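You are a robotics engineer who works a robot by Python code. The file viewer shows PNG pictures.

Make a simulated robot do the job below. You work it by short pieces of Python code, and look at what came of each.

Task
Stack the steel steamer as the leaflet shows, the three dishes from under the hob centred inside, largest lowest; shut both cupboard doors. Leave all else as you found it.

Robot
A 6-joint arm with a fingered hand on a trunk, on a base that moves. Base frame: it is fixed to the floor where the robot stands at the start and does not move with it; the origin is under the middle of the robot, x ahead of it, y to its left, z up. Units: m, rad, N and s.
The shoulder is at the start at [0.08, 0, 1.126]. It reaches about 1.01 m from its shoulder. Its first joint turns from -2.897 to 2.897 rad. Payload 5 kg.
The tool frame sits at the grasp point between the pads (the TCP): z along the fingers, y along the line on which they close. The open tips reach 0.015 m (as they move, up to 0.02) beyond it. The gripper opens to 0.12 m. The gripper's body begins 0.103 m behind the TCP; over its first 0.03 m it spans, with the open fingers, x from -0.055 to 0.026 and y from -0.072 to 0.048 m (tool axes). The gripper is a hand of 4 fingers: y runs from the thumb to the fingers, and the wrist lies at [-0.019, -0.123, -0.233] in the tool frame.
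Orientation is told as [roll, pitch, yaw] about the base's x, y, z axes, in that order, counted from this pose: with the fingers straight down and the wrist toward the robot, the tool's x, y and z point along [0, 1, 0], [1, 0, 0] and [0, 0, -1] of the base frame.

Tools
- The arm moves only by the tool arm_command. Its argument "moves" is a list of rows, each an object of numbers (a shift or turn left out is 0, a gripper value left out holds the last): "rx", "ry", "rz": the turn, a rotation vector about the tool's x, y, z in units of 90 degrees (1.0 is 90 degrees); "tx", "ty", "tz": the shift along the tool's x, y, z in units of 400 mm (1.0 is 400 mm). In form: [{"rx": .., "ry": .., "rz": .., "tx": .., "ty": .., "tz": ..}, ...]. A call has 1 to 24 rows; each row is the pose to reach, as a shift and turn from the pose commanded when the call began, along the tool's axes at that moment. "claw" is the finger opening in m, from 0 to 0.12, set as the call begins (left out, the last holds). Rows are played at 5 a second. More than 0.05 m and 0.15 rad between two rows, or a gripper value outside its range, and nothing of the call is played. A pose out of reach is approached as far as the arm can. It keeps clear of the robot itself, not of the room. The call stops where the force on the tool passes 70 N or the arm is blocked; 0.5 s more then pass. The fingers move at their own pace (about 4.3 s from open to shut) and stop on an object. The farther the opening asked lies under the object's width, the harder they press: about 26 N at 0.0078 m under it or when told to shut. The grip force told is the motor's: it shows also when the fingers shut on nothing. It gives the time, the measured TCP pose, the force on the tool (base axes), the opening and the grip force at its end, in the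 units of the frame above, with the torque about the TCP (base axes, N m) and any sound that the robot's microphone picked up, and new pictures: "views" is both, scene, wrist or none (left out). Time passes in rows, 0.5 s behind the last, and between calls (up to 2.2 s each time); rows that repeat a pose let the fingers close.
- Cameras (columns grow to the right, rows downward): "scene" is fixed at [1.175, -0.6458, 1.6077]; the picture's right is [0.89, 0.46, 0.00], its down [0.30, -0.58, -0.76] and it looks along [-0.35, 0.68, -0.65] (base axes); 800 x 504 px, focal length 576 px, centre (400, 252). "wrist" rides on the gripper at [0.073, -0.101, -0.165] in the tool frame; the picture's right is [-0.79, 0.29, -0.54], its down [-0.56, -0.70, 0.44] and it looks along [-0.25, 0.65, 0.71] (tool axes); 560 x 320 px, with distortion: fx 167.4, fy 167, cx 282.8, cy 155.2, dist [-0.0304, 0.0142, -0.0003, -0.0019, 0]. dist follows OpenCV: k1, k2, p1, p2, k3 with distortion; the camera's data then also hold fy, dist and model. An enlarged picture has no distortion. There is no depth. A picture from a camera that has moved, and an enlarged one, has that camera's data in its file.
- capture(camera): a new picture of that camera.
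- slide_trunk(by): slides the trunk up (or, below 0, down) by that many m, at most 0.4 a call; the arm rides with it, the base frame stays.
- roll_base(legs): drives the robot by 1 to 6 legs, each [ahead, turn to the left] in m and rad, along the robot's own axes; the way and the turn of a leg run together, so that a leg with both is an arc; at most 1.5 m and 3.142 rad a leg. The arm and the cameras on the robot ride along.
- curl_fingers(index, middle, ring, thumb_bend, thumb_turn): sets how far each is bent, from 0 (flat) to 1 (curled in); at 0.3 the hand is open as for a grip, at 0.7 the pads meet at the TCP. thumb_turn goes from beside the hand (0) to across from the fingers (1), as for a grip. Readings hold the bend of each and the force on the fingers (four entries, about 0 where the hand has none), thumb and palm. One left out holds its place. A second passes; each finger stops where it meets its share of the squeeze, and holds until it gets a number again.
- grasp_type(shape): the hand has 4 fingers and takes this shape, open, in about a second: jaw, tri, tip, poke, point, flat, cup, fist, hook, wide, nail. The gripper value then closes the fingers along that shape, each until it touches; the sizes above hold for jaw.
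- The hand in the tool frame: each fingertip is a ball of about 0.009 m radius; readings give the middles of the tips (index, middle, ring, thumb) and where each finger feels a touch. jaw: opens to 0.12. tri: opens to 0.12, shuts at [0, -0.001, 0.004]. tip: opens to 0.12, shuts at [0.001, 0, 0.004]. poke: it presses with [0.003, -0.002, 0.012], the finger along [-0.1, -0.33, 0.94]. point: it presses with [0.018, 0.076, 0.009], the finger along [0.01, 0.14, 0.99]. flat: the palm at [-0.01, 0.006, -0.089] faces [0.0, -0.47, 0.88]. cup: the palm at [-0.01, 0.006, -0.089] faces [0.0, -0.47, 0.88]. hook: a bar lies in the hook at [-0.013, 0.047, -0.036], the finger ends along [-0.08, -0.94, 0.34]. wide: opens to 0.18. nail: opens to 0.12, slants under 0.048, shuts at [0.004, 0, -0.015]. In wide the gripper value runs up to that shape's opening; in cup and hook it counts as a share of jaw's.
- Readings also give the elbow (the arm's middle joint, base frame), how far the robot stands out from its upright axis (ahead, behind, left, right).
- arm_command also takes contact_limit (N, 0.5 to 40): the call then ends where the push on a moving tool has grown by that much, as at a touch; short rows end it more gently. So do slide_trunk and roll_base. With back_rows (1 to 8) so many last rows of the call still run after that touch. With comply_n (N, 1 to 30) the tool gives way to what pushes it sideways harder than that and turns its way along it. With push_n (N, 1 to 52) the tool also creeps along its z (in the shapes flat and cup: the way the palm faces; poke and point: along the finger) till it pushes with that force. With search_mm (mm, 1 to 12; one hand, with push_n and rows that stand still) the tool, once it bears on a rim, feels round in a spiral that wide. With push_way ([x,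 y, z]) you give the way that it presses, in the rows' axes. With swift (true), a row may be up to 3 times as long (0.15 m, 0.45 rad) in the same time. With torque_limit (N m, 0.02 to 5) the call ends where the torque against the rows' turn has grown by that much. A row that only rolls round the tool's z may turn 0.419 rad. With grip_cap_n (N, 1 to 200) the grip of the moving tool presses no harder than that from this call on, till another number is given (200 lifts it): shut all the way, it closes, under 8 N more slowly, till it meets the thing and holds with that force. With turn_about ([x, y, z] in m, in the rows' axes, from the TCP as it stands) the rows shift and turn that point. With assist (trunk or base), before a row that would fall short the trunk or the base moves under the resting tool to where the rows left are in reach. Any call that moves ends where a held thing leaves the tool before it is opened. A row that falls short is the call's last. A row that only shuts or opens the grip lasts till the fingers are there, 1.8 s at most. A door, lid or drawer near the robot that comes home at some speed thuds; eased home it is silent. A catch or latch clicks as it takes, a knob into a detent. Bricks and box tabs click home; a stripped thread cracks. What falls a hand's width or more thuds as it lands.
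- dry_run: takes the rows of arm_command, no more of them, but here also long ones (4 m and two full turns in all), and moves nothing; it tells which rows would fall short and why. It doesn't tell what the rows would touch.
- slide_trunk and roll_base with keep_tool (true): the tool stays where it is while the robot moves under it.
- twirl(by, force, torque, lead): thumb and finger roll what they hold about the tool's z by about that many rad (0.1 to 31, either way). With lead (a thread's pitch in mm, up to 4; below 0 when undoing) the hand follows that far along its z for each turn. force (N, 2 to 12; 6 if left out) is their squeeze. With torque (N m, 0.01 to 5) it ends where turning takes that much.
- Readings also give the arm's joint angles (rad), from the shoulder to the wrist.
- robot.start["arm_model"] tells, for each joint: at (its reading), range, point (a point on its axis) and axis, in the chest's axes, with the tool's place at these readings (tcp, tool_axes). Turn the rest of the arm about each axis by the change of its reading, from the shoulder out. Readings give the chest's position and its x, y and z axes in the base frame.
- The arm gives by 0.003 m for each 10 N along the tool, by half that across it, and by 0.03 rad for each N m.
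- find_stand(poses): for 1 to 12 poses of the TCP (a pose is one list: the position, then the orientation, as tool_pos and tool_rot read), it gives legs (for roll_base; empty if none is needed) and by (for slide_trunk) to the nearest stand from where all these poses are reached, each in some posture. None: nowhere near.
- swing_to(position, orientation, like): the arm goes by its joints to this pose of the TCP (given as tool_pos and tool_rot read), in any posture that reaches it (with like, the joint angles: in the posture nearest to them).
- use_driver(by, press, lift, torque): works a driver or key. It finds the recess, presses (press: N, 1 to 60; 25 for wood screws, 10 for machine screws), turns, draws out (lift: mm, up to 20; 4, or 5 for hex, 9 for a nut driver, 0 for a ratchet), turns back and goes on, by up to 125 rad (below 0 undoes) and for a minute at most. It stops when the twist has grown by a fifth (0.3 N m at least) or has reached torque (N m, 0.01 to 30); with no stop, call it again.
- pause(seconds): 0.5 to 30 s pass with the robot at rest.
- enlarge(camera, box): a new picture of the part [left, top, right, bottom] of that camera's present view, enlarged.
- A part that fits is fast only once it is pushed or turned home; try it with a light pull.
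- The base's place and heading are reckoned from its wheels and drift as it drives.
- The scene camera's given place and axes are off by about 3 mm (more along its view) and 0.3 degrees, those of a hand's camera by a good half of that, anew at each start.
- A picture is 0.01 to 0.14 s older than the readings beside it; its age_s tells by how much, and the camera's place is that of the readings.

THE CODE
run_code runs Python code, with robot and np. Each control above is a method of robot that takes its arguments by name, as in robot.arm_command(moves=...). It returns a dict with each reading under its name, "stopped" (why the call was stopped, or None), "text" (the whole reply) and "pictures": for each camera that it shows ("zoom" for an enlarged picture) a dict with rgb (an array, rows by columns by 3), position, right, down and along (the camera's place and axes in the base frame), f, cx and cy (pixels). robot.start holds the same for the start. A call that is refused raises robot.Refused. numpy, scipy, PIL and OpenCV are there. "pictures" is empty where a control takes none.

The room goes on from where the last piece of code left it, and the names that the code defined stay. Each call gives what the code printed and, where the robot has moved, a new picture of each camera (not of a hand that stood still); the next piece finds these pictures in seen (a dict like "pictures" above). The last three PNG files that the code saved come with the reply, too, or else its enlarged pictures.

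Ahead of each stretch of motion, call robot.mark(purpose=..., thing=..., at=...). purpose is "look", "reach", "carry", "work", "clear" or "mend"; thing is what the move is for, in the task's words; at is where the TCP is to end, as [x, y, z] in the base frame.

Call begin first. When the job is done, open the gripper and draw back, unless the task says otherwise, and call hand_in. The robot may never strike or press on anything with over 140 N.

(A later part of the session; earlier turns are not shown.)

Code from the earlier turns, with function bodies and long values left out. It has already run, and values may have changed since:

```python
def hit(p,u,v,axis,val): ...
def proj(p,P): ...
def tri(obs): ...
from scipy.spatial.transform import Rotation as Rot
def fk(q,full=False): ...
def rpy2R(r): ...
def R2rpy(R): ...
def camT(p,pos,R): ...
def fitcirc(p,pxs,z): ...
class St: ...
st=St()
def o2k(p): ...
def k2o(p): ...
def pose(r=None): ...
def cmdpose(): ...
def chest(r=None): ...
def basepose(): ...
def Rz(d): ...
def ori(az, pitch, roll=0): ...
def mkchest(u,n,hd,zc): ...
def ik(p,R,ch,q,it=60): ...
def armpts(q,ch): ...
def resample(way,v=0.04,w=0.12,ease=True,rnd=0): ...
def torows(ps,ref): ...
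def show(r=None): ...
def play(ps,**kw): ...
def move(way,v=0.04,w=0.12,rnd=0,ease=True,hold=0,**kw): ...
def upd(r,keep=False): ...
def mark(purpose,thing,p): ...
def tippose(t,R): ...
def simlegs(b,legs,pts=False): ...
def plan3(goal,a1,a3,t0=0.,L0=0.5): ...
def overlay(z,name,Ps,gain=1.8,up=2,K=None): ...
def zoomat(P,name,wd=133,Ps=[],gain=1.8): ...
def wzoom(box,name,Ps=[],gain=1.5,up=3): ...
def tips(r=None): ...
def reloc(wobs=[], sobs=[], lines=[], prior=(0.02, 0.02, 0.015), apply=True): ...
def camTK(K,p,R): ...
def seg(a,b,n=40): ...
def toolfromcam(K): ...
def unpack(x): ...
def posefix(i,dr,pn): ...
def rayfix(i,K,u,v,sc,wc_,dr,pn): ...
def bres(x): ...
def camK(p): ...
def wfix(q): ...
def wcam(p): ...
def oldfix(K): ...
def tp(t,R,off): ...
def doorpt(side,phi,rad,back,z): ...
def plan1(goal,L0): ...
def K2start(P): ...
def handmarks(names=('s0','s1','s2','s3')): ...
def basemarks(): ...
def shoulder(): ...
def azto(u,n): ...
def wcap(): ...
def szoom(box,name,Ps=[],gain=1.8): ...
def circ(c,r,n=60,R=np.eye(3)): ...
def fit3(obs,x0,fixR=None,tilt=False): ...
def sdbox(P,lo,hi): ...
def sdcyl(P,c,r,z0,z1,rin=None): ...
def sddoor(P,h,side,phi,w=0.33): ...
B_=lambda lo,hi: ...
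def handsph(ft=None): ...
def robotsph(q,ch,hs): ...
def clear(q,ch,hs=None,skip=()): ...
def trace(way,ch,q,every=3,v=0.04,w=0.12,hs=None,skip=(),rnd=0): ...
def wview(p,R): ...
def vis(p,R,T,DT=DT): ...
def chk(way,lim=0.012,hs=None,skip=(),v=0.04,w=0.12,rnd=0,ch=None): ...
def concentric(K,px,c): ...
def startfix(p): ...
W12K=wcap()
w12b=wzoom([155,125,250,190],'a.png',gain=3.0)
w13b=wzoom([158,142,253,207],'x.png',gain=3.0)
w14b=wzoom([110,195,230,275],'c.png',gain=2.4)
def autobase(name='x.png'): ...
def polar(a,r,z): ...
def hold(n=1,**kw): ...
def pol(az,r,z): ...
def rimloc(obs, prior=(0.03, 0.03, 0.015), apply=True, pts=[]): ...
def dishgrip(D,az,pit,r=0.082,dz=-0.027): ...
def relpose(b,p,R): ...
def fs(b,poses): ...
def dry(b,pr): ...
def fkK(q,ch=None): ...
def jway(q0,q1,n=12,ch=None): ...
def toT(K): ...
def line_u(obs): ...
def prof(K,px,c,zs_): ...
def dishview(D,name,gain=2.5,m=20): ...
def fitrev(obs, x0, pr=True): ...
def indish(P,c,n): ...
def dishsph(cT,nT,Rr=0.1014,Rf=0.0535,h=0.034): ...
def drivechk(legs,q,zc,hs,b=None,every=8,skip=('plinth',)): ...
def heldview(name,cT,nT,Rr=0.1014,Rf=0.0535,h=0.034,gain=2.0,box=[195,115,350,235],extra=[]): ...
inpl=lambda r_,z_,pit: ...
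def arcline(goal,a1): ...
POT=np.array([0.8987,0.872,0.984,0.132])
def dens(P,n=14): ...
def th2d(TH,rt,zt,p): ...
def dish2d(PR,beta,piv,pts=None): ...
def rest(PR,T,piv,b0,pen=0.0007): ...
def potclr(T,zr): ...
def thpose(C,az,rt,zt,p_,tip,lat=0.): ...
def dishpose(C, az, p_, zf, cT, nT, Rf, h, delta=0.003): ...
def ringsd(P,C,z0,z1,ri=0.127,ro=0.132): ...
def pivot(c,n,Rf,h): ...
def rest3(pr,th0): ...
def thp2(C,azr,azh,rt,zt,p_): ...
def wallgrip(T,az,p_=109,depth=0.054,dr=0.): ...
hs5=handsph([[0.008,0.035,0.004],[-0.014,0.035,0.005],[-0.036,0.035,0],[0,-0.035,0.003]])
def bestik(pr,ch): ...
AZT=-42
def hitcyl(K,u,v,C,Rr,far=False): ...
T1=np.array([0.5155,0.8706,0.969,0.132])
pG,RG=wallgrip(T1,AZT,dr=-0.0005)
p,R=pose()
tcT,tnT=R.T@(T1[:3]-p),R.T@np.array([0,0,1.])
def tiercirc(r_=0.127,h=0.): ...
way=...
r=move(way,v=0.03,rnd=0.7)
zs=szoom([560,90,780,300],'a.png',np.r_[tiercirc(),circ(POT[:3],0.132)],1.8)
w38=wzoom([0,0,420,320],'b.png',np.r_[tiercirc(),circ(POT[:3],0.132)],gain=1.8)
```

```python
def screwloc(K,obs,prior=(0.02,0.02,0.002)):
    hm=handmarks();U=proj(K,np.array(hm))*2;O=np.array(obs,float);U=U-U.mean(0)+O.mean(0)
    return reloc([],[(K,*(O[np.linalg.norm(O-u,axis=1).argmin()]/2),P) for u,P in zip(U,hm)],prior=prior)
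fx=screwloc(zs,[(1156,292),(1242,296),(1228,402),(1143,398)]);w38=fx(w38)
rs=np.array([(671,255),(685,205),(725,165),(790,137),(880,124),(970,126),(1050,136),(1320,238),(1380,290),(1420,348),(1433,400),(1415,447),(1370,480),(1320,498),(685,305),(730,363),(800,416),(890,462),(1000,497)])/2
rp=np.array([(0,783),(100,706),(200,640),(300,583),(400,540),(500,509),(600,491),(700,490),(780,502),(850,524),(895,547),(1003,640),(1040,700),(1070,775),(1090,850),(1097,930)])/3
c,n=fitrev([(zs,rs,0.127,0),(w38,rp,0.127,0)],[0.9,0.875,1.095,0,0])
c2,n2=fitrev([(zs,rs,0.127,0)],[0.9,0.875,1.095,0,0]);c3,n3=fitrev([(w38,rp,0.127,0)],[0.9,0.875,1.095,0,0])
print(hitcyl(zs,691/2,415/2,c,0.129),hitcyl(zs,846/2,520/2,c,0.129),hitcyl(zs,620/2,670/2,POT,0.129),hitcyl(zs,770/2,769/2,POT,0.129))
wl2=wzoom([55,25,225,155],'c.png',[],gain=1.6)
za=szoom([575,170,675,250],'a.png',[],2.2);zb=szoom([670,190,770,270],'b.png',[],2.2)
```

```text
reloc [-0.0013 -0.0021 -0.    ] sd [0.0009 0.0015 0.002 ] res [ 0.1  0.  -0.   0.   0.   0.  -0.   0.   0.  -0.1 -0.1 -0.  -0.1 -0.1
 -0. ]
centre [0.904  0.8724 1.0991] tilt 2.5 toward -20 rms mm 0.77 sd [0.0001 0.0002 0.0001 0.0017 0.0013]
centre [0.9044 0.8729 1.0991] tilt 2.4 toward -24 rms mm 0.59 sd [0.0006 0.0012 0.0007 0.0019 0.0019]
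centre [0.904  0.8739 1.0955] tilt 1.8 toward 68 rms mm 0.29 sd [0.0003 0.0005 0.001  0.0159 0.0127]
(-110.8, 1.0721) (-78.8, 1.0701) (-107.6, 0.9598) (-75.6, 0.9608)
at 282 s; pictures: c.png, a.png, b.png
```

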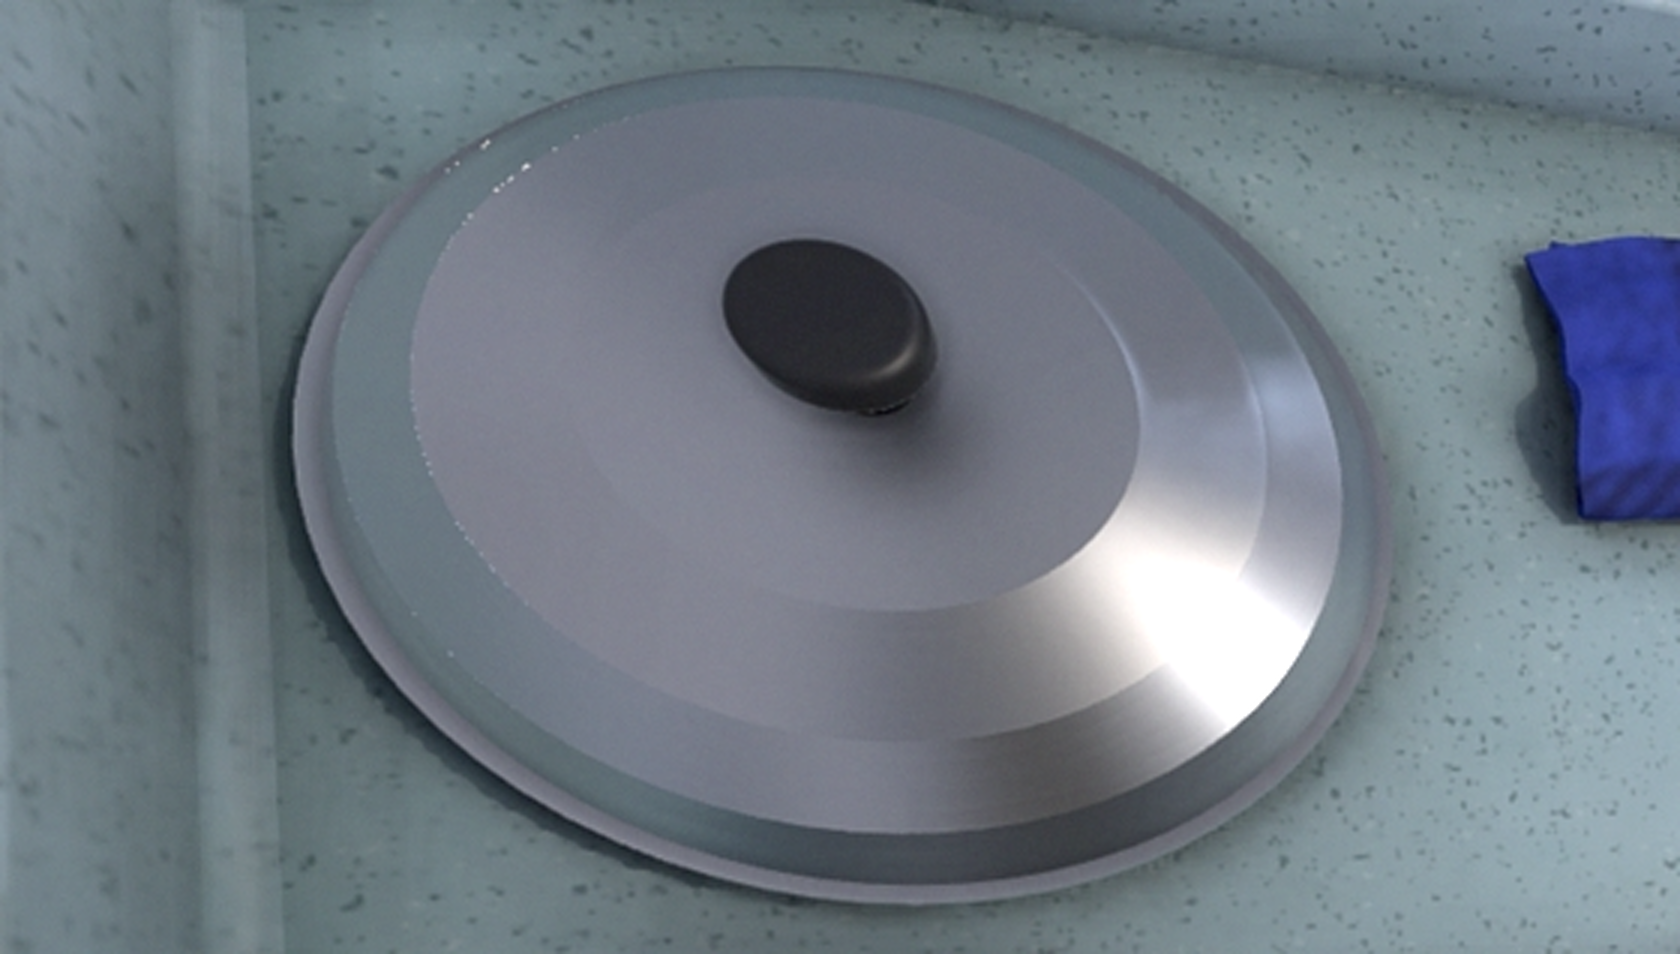

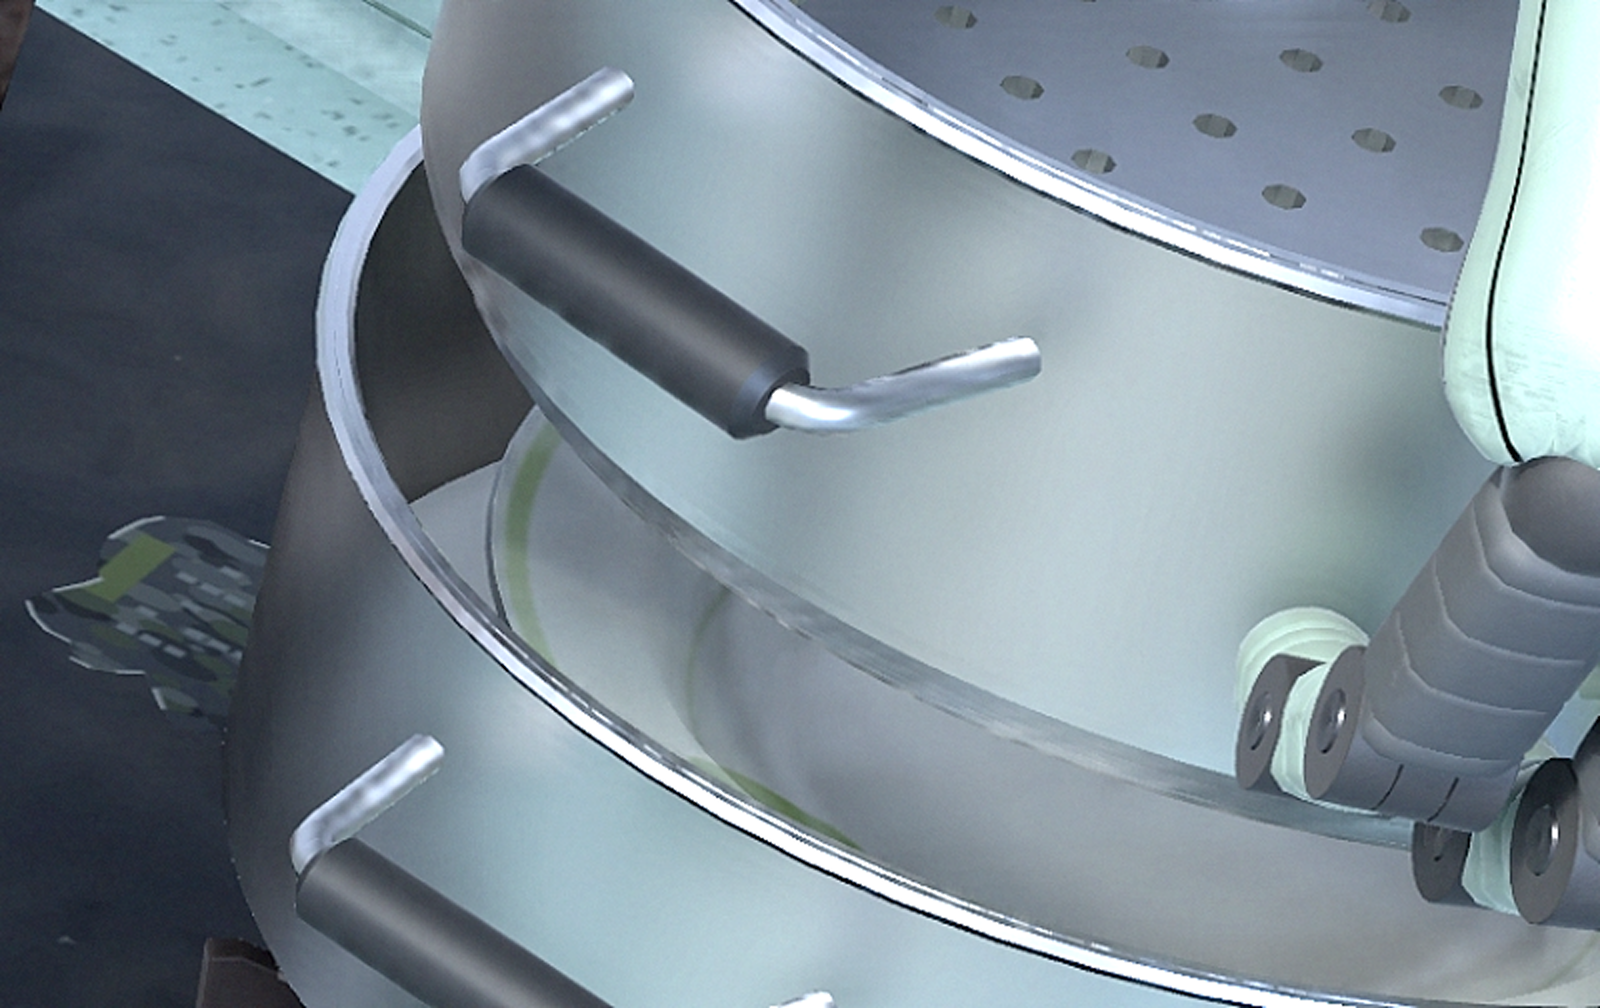

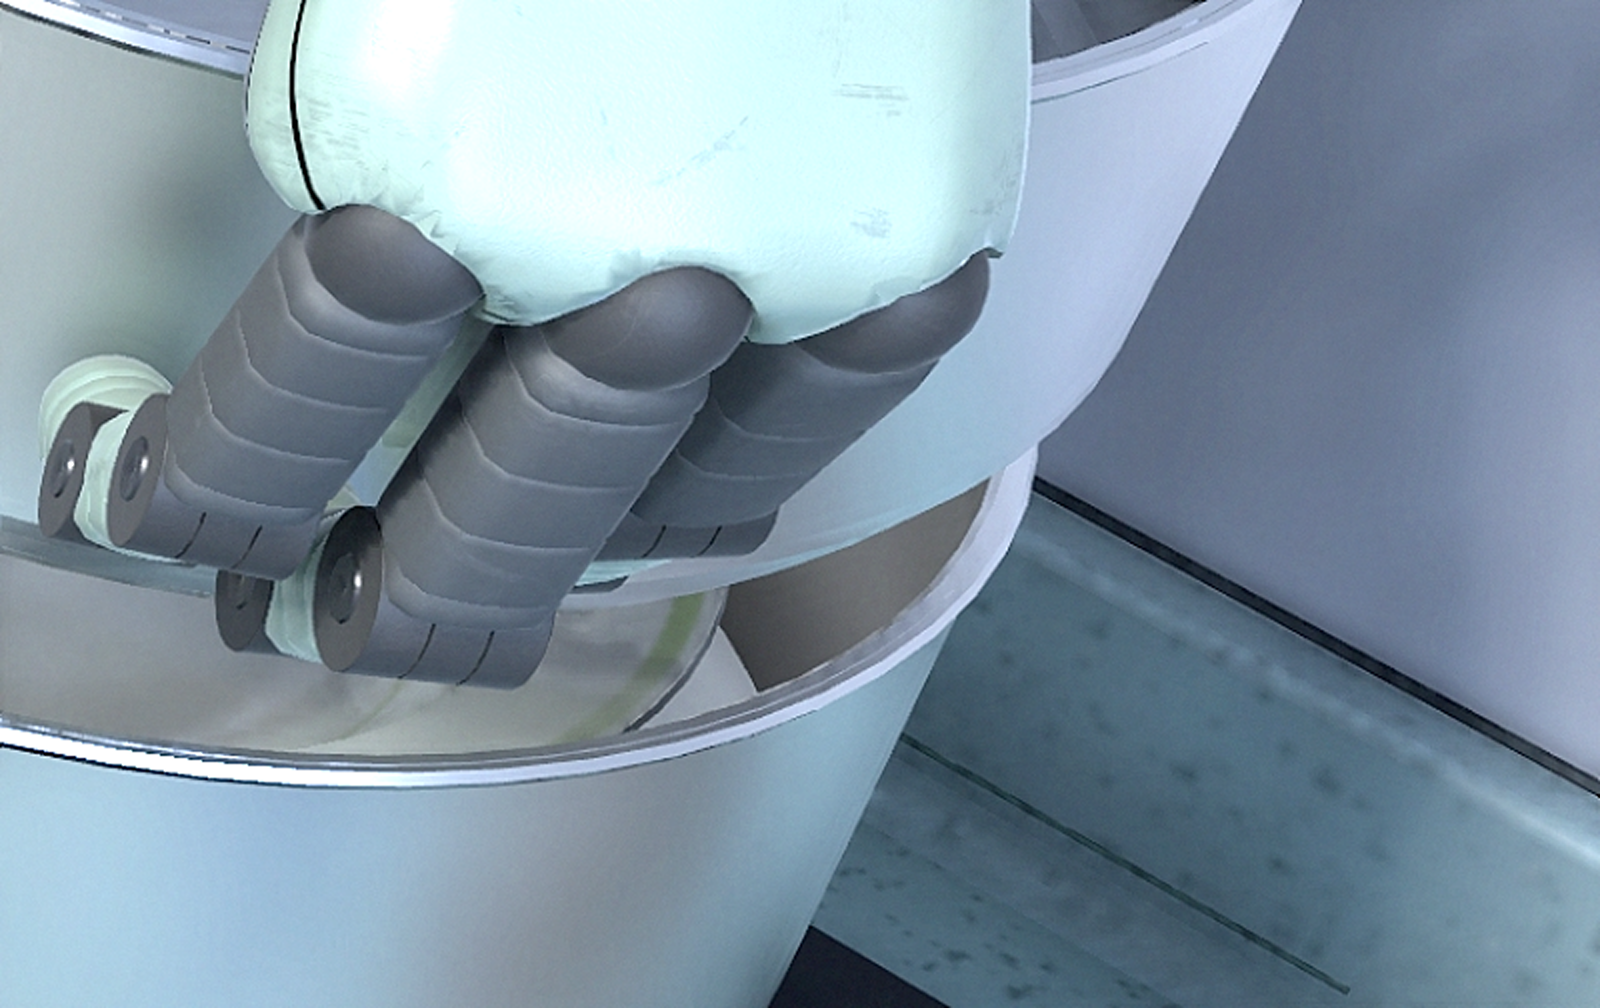

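```python
def levelto(c,n,goal,yaw=0.):
    pc,Rc_=cmdpose();rv=np.cross(n,[0,0,1.]);Q=Rz(yaw)@Rot.from_rotvec(rv/max(np.linalg.norm(rv),1e-9)*np.arccos(min(n[2],1))).as_matrix()
    return Q@(pc-c)+np.array(goal),Q@Rc_
pA,RA=levelto(c,n,np.r_[POT[:2],1.084],2.5)
r=move([(pA,RA)],v=0.008,w=0.03)
r=move([(pA-[0,0,0.027],RA)],v=0.004,ease=False,contact_limit=5.0)
print('rim z',1.084+pose()[0][2]-pA[2])
zs=szoom([560,90,780,300],'a.png',np.r_[circ(np.r_[POT[:2],1.064],0.127),circ(POT[:3],0.132)],1.8)
w39=wzoom([0,0,420,320],'b.png',circ(np.r_[POT[:2],1.064],0.127),gain=1.8)
```

```text
t 283.1 stop None TCP [0.9956 0.7886 1.0293] z [-0.2468  0.2166 -0.9445] y [ 0.7466 -0.5788 -0.3278]
 F [ 0.  -0.4 -4.1] T [-0.38 -0.34  0.  ] gap 0.0015 grip 25.8 ff [17.4, 8.3, 1.9, 0.1, 24.7, 0.0] bend [0.7, 0.7, 0.72, 0.7, 1.0]
 q [-0.675, 1.019, 0.0, 0.518, -0.304, -1.6, 1.84] chest z 1.5214 base [0.6053 0.1043 0.4925]
  | touch: [[0.0077, 0.0043, 0.0067], [-0.0093, 0.006, 0.0124], [-0.0334, -0.0056, 0.0007], [0.001, -0.001, -0.0004]]
  | joints allow a turn about the tool's z of: [0.0, -2.793]
t 285.1 stop stopped in row 7: the force on the tool changed by as much as was asked; the commanded pose now lies on the row's line, as far along as the tool got TCP [0.9964 0.7872 1.0104] z [-0.2506  0.2133 -0.9443] y [ 0.7464 -0.5786 -0.3288]
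 F [ 0.6  0.4 -4.7] T [-0.29 -0.31  0.04] gap 0.0015 grip 25.8 ff [17.9, 4.9, 2.2, 0.1, 24.6, 0.1] bend [0.69, 0.7, 0.72, 0.7, 1.0]
 q [-0.675, 1.079, 0.0, 0.328, -0.305, -1.482, 1.874] chest z 1.5216 base [0.6053 0.1043 0.4925]
  | touch: [[0.0074, 0.0045, 0.0072], [-0.0113, 0.0048, 0.0099], [-0.0332, -0.0046, 0.0011], [0.0002, -0.0012, -0.0001]]
  | joints allow a turn about the tool's z of: [0.0, -2.618]
  | stopped in row 7: the force on the tool changed by as much as was asked; the commanded pose now lies on the row's line, as far along as the tool got
rim z 1.0634892348933591
at 285 s; pictures: scene, wrist, a.png, b.png
```

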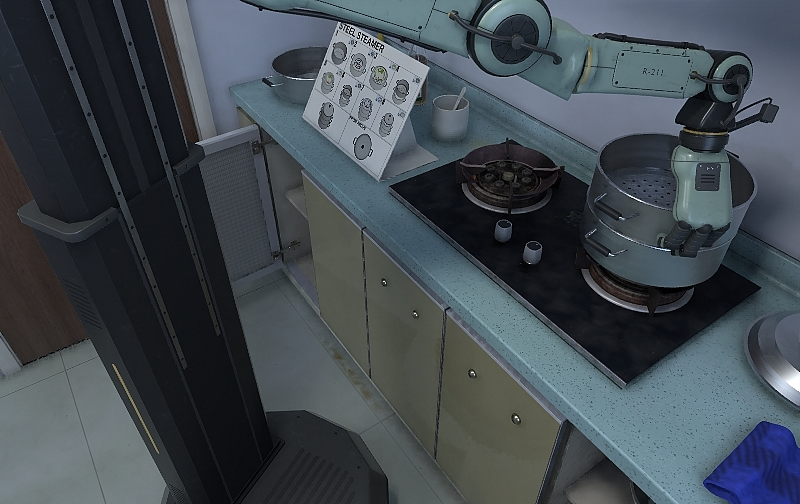

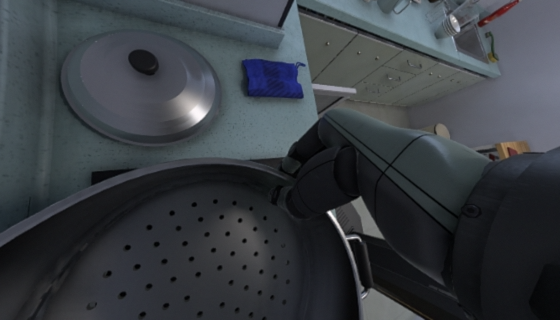

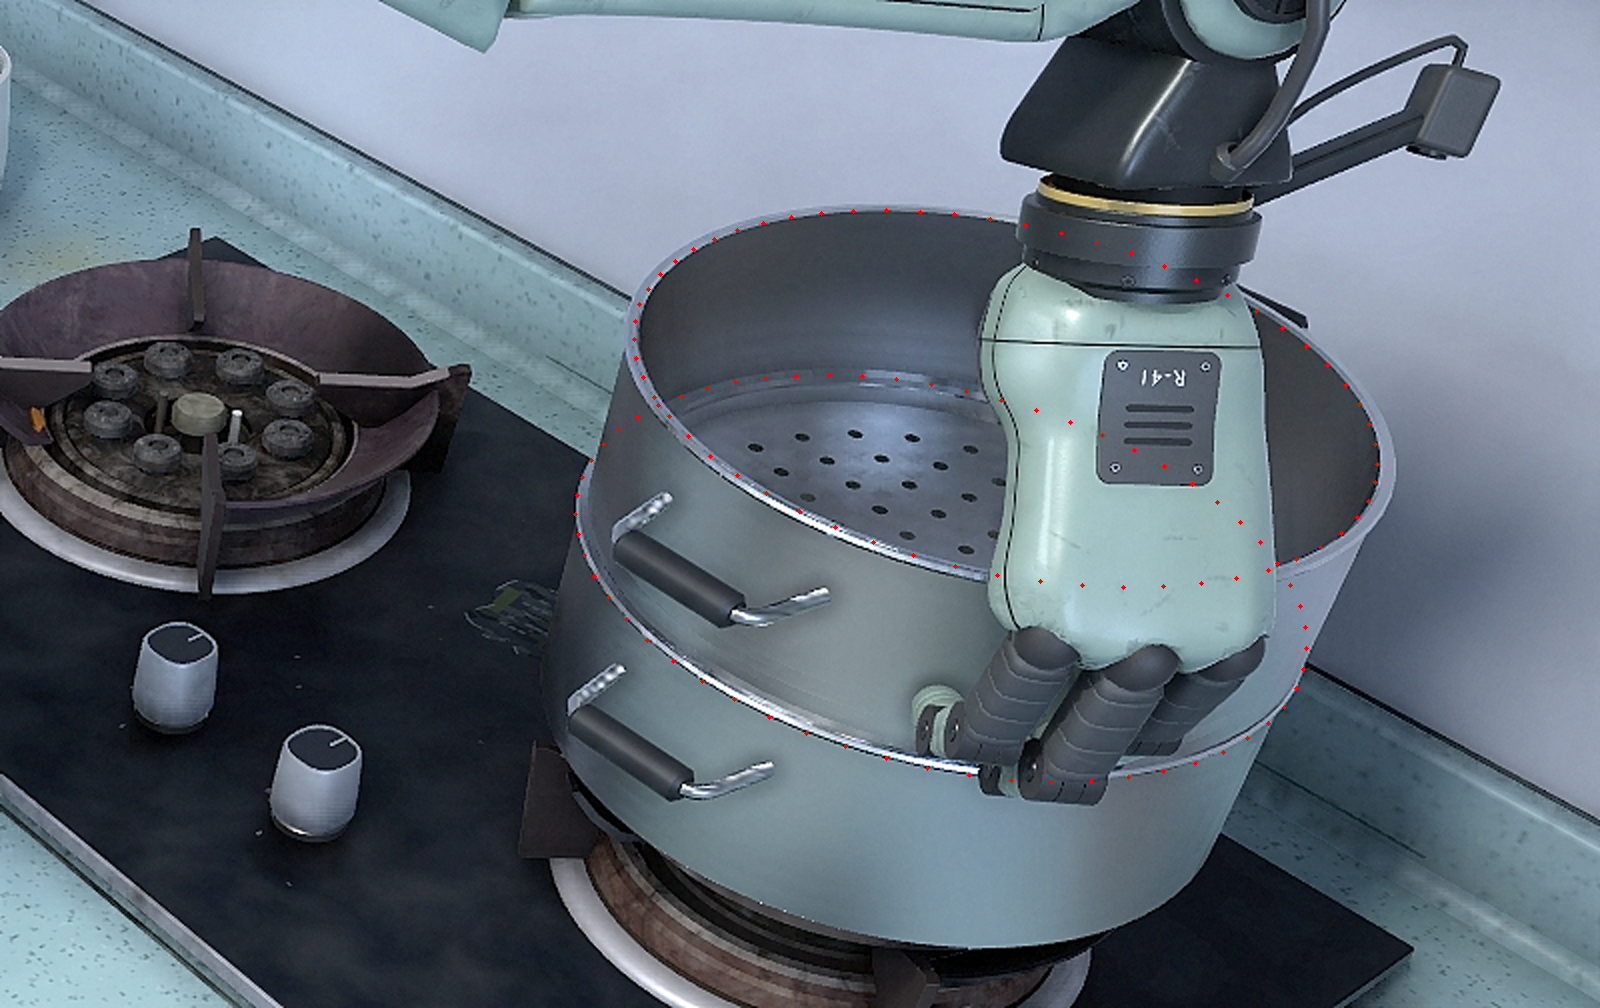

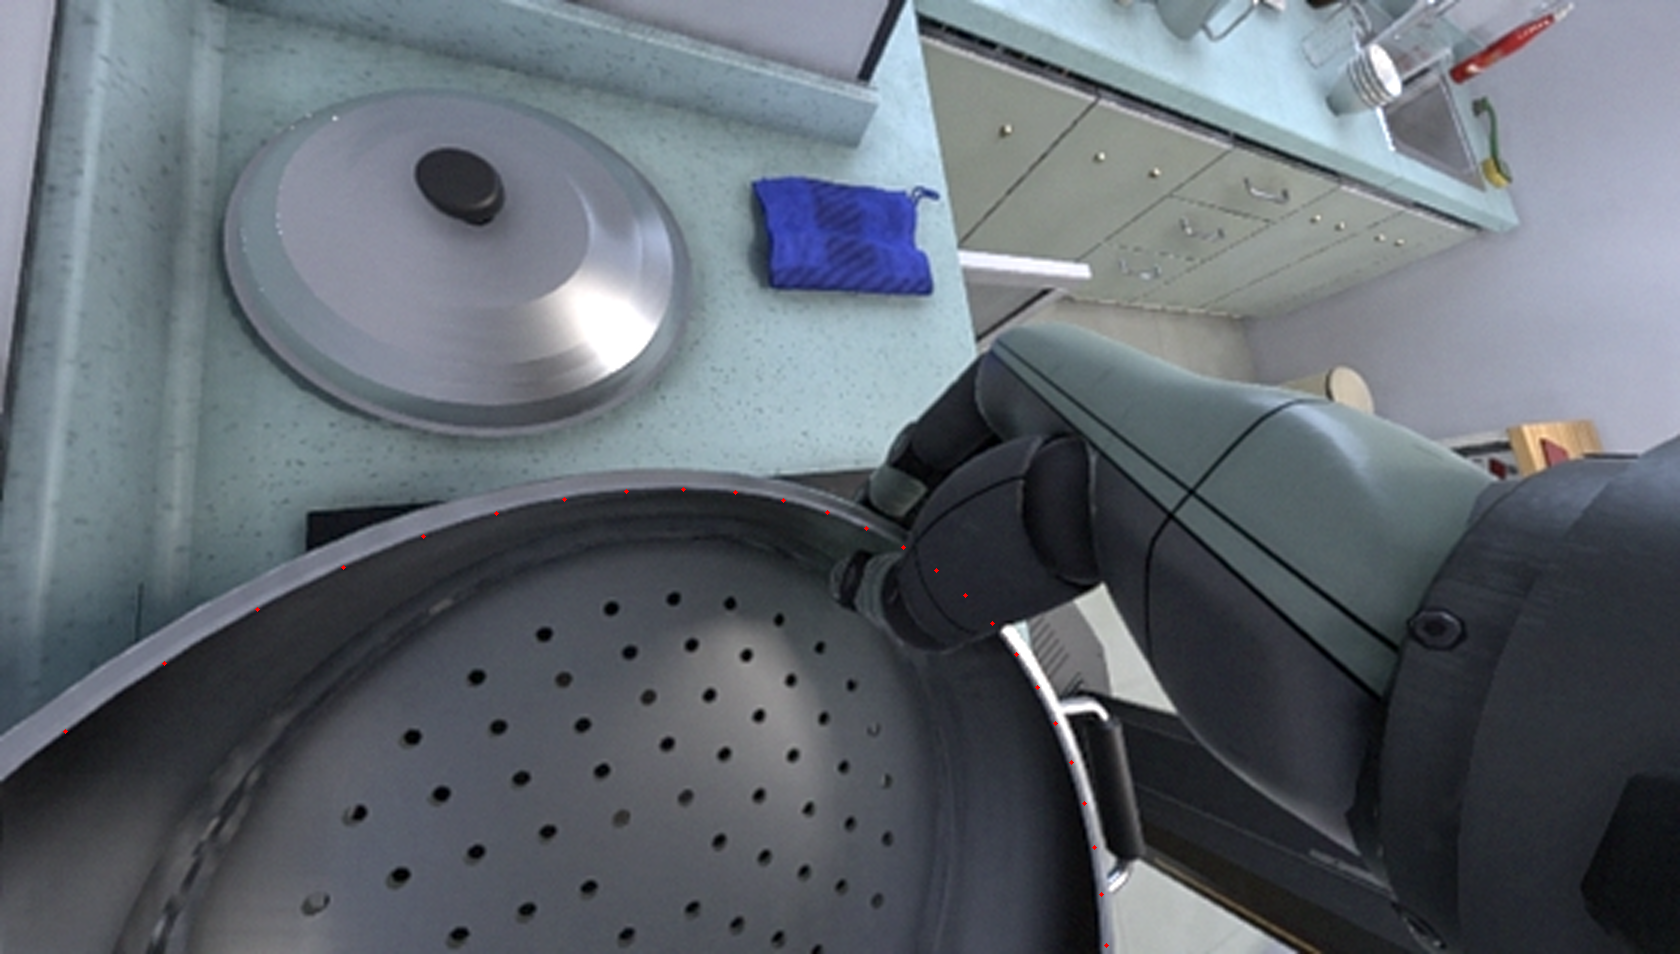

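```python
mark('clear','steamer tier',pose()[0]+[0,0,0.1])
r=hold(1,claw=0.04)
zs=szoom([560,90,780,300],'a.png',np.r_[circ(np.r_[POT[:2],1.062],0.127),circ(POT[:3],0.132)],1.8)
print(tri([(w12b,740/3,687/3),(w13b,777/3,694/3),(w14b,872/3,429/3)]),w12b['position'],w13b['position'],w14b['position'])
overlay(w13b,'b.png',[],2.5,3,w13b);overlay(w12b,'c.png',[],2.5,3,w12b)
```

```text
t 286.8 stop None TCP [0.9961 0.7872 1.01  ] z [-0.25    0.2141 -0.9443] y [ 0.7464 -0.5786 -0.3288]
 F [ 0.2 -0.5  1.1] T [-0.01 -0.02  0.04] gap 0.0387 grip 0.0 ff [0.1, 0.1, 0.0, 0.1, 0.1, 0.0] bend [0.57, 0.57, 0.57, 0.57, 1.0]
 q [-0.674, 1.093, 0.0, 0.305, -0.305, -1.471, 1.878] chest z 1.5201 base [0.6053 0.1043 0.4925]
  | mean force: [-0.05, -0.36, -0.49]
  | joints allow a turn about the tool's z of: [0.0, -2.618]
(array([1.232 , 0.7671, 0.1049]), [0.0009739859549228539, 0.00047654584451673685, 0.0008738857033620332]) [1.1784 0.1206 0.7979] [1.1392 0.1286 0.7913] [1.1384 0.1304 1.1913]
at 287 s; pictures: scene, wrist, a.png, b.png, c.png
```

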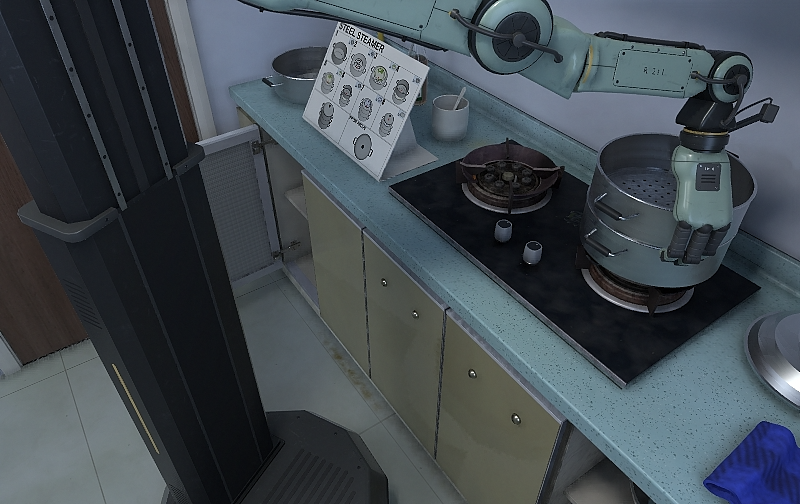

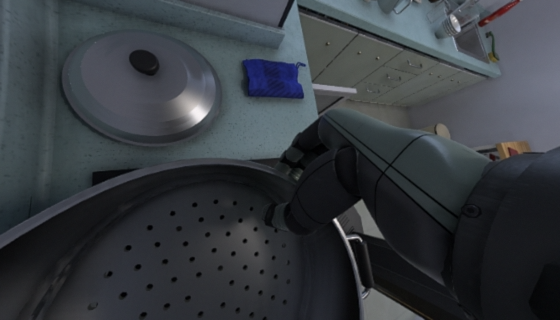

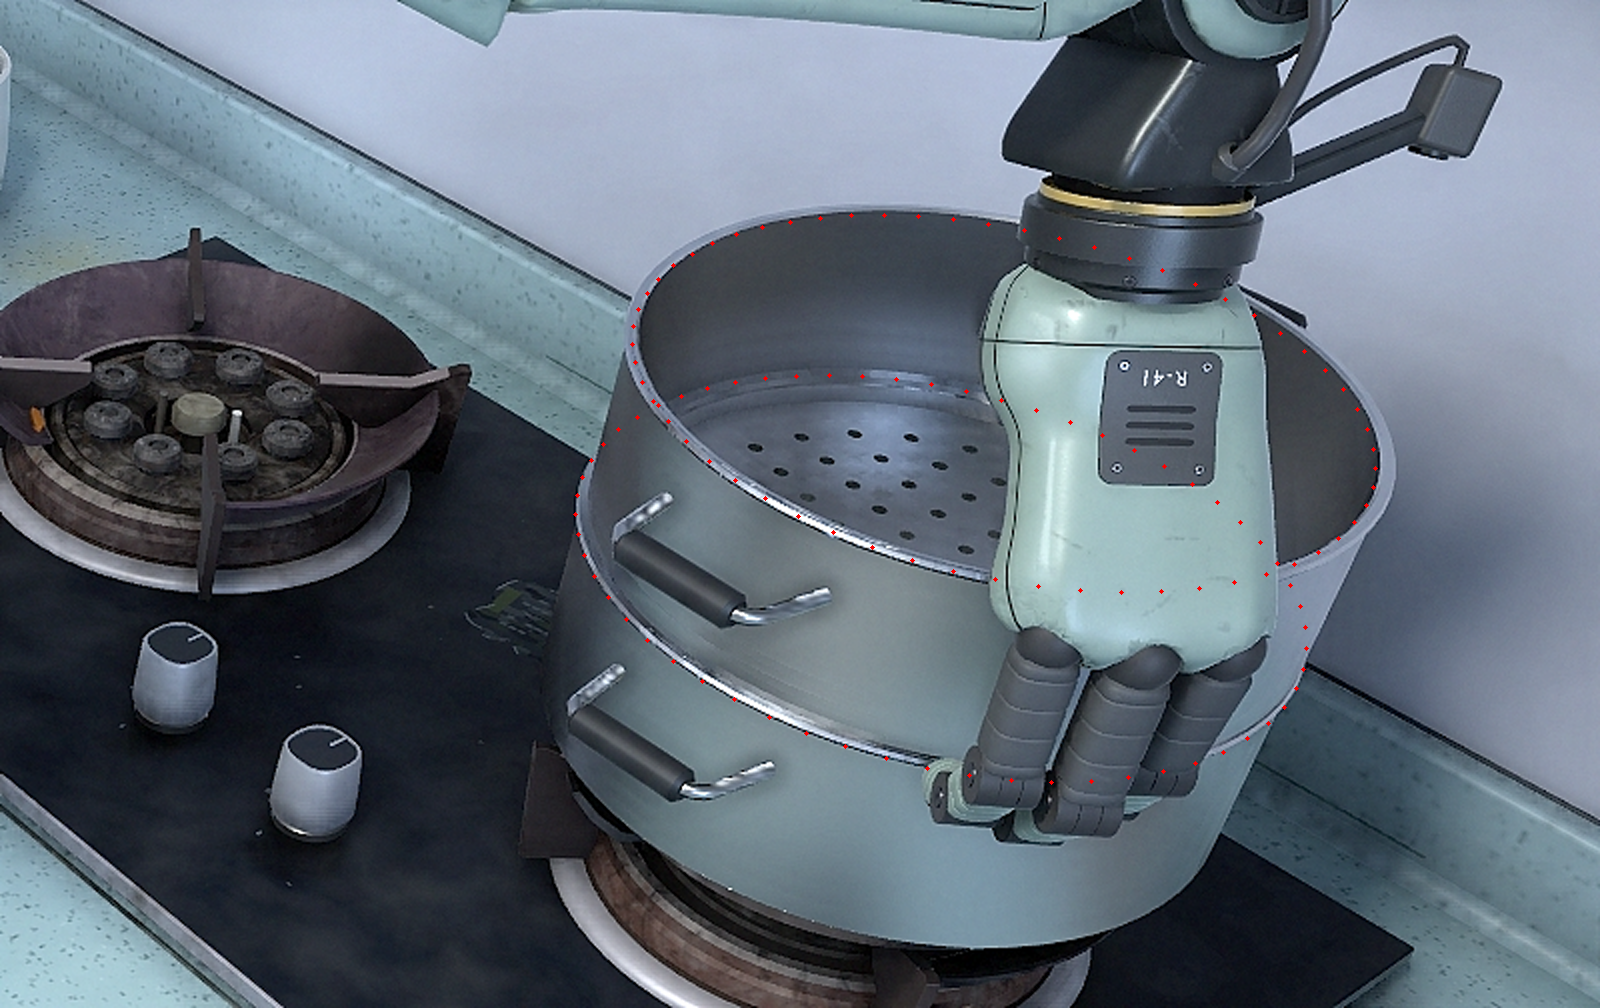

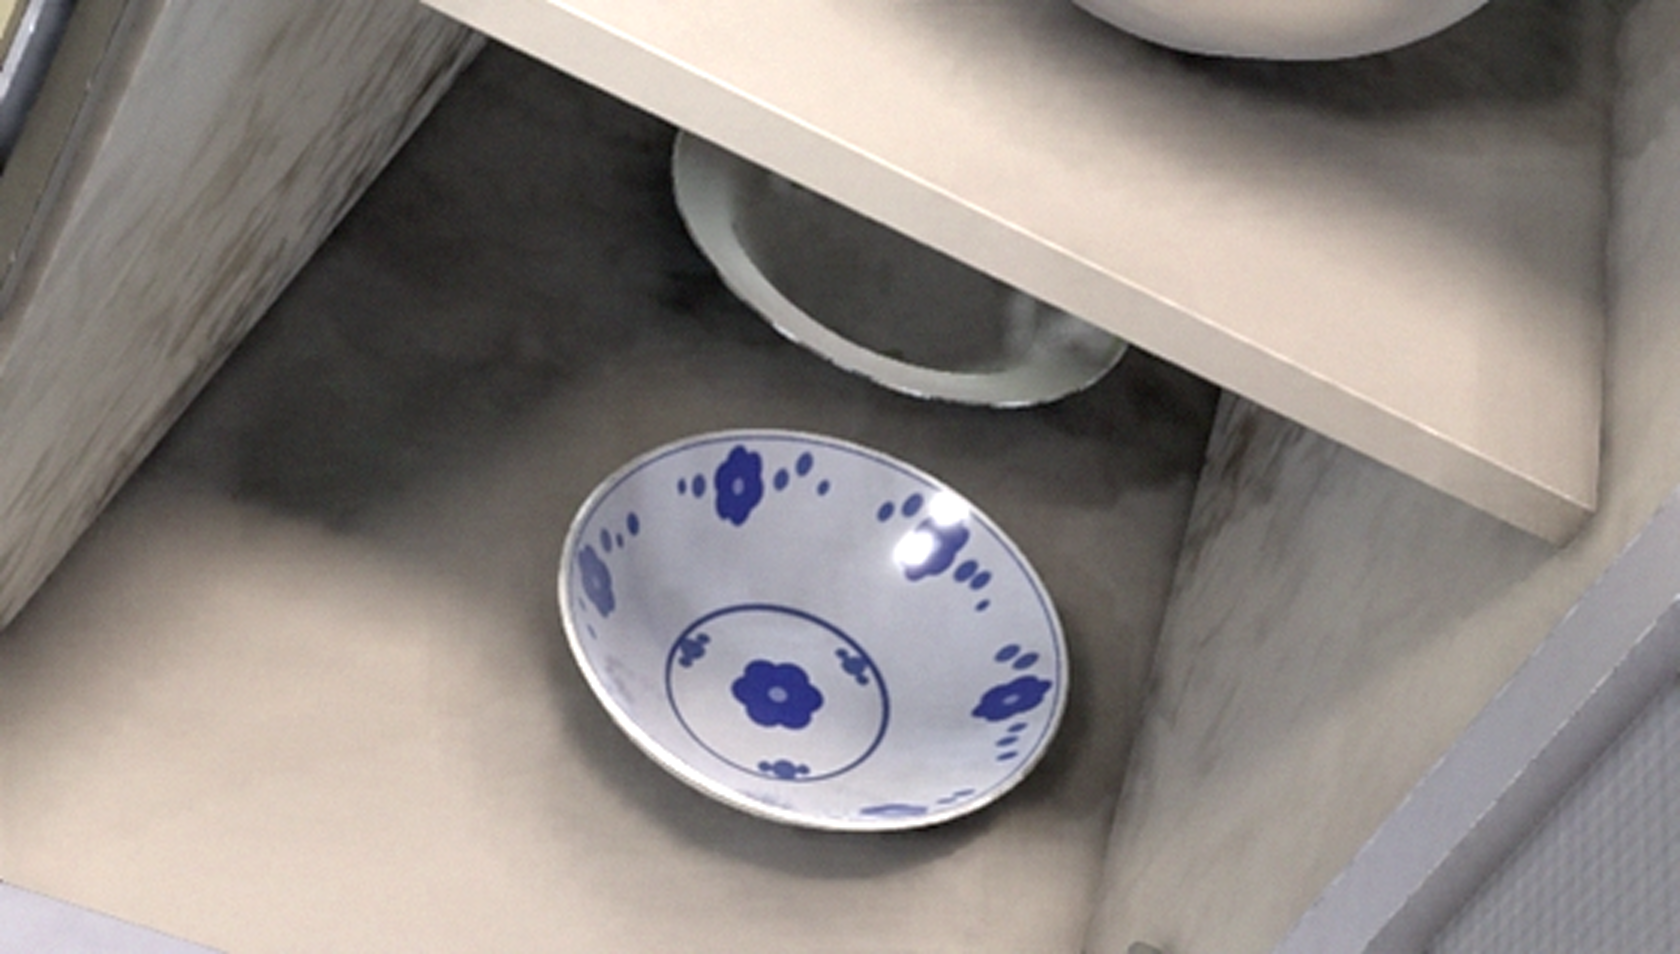

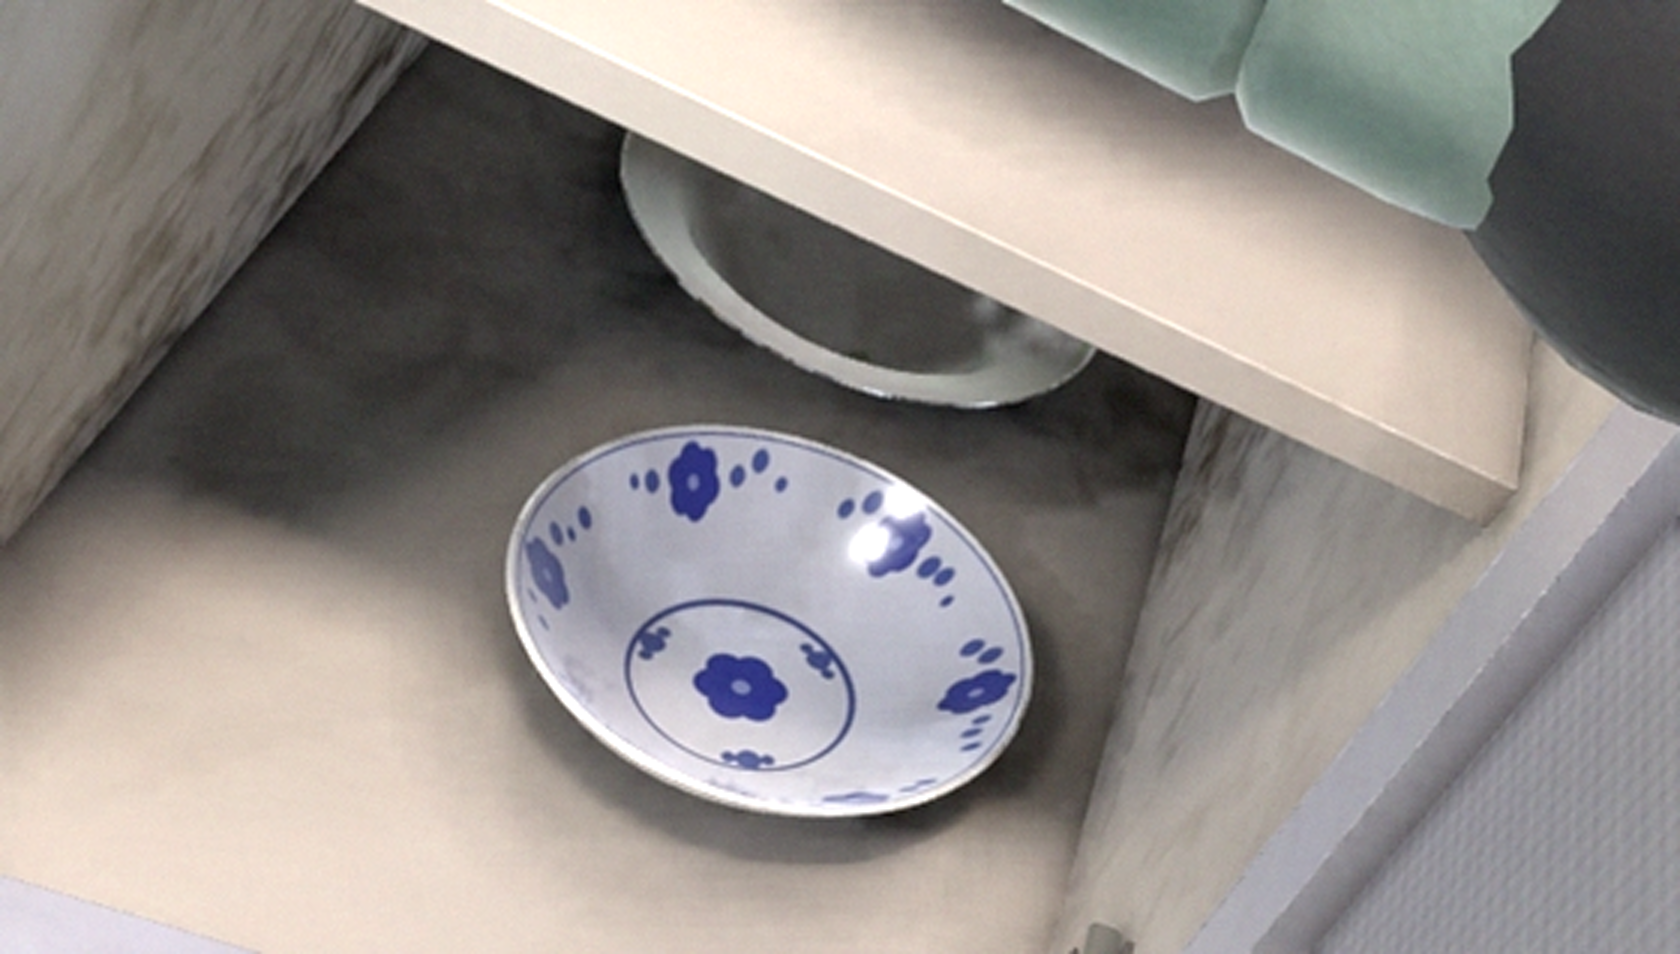

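```python
br=np.array([(559,590),(580,515),(640,458),(740,429),(850,441),(950,488),(1030,570),(1069,670),(1045,755),(970,812),(860,831),(750,810),(650,748),(585,670)])/3
bi=np.array([(667,680),(690,628),(750,606),(820,624),(870,665),(887,712),(860,762),(800,780),(735,767),(685,728)])/3
dr_=np.array([(677,135),(674,190),(705,255),(770,322),(850,373),(930,400),(1010,407),(1080,391),(1125,350)])/3
for z_ in (0.12,0.125,0.13): print(z_,hit(w13b,777/3,694/3,2,z_),fitcirc(w13b,bi,z_))
for z_ in (0.16,0.165,0.17,0.175,0.18): print(z_,fitcirc(w13b,br,z_))
print(fitcirc(w13b,dr_,0.146))
for u,v in [(0,630),(485,42),(1218,392),(1085,950),(0,880),(230,953)]: print(np.round(hit(w13b,u/3,v/3,2,0.115),3))
for u,v in [(420,0),(1560,546)]: print(np.round(hit(w13b,u/3,v/3,1,0.619),3))
print(np.round(hit(w13b,1320/3,60/3,2,0.44),3))
overlay(W12K,'a.png',[],2.2,3,W12K)
```

```text
0.12 [1.23   0.7536 0.12  ] (array([1.2303, 0.7548]), 0.0358, 0.0003)
0.125 [1.2293 0.749  0.125 ] (array([1.2297, 0.7501]), 0.0355, 0.0003)
0.13 [1.2286 0.7443 0.13  ] (array([1.229 , 0.7455]), 0.0352, 0.0003)
0.16 (array([1.2307, 0.7541]), 0.0821, 0.0007)
0.165 (array([1.23  , 0.7491]), 0.0815, 0.0007)
0.17 (array([1.2293, 0.7442]), 0.0808, 0.0007)
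0.175 (array([1.2286, 0.7392]), 0.0802, 0.0007)
0.18 (array([1.2278, 0.7343]), 0.0795, 0.0007)
(array([1.2056, 0.9792]), 0.0939, 0.0005)
[1.036 0.678 0.115]
[1.035 1.009 0.115]
[1.351 1.01  0.115]
[1.354 0.704 0.115]
[1.073 0.606 0.115]
[1.129 0.606 0.115]
[1.067 0.619 0.417]
[1.354 0.619 0.418]
[1.254 0.745 0.44 ]
at 287 s; pictures: a.png
```

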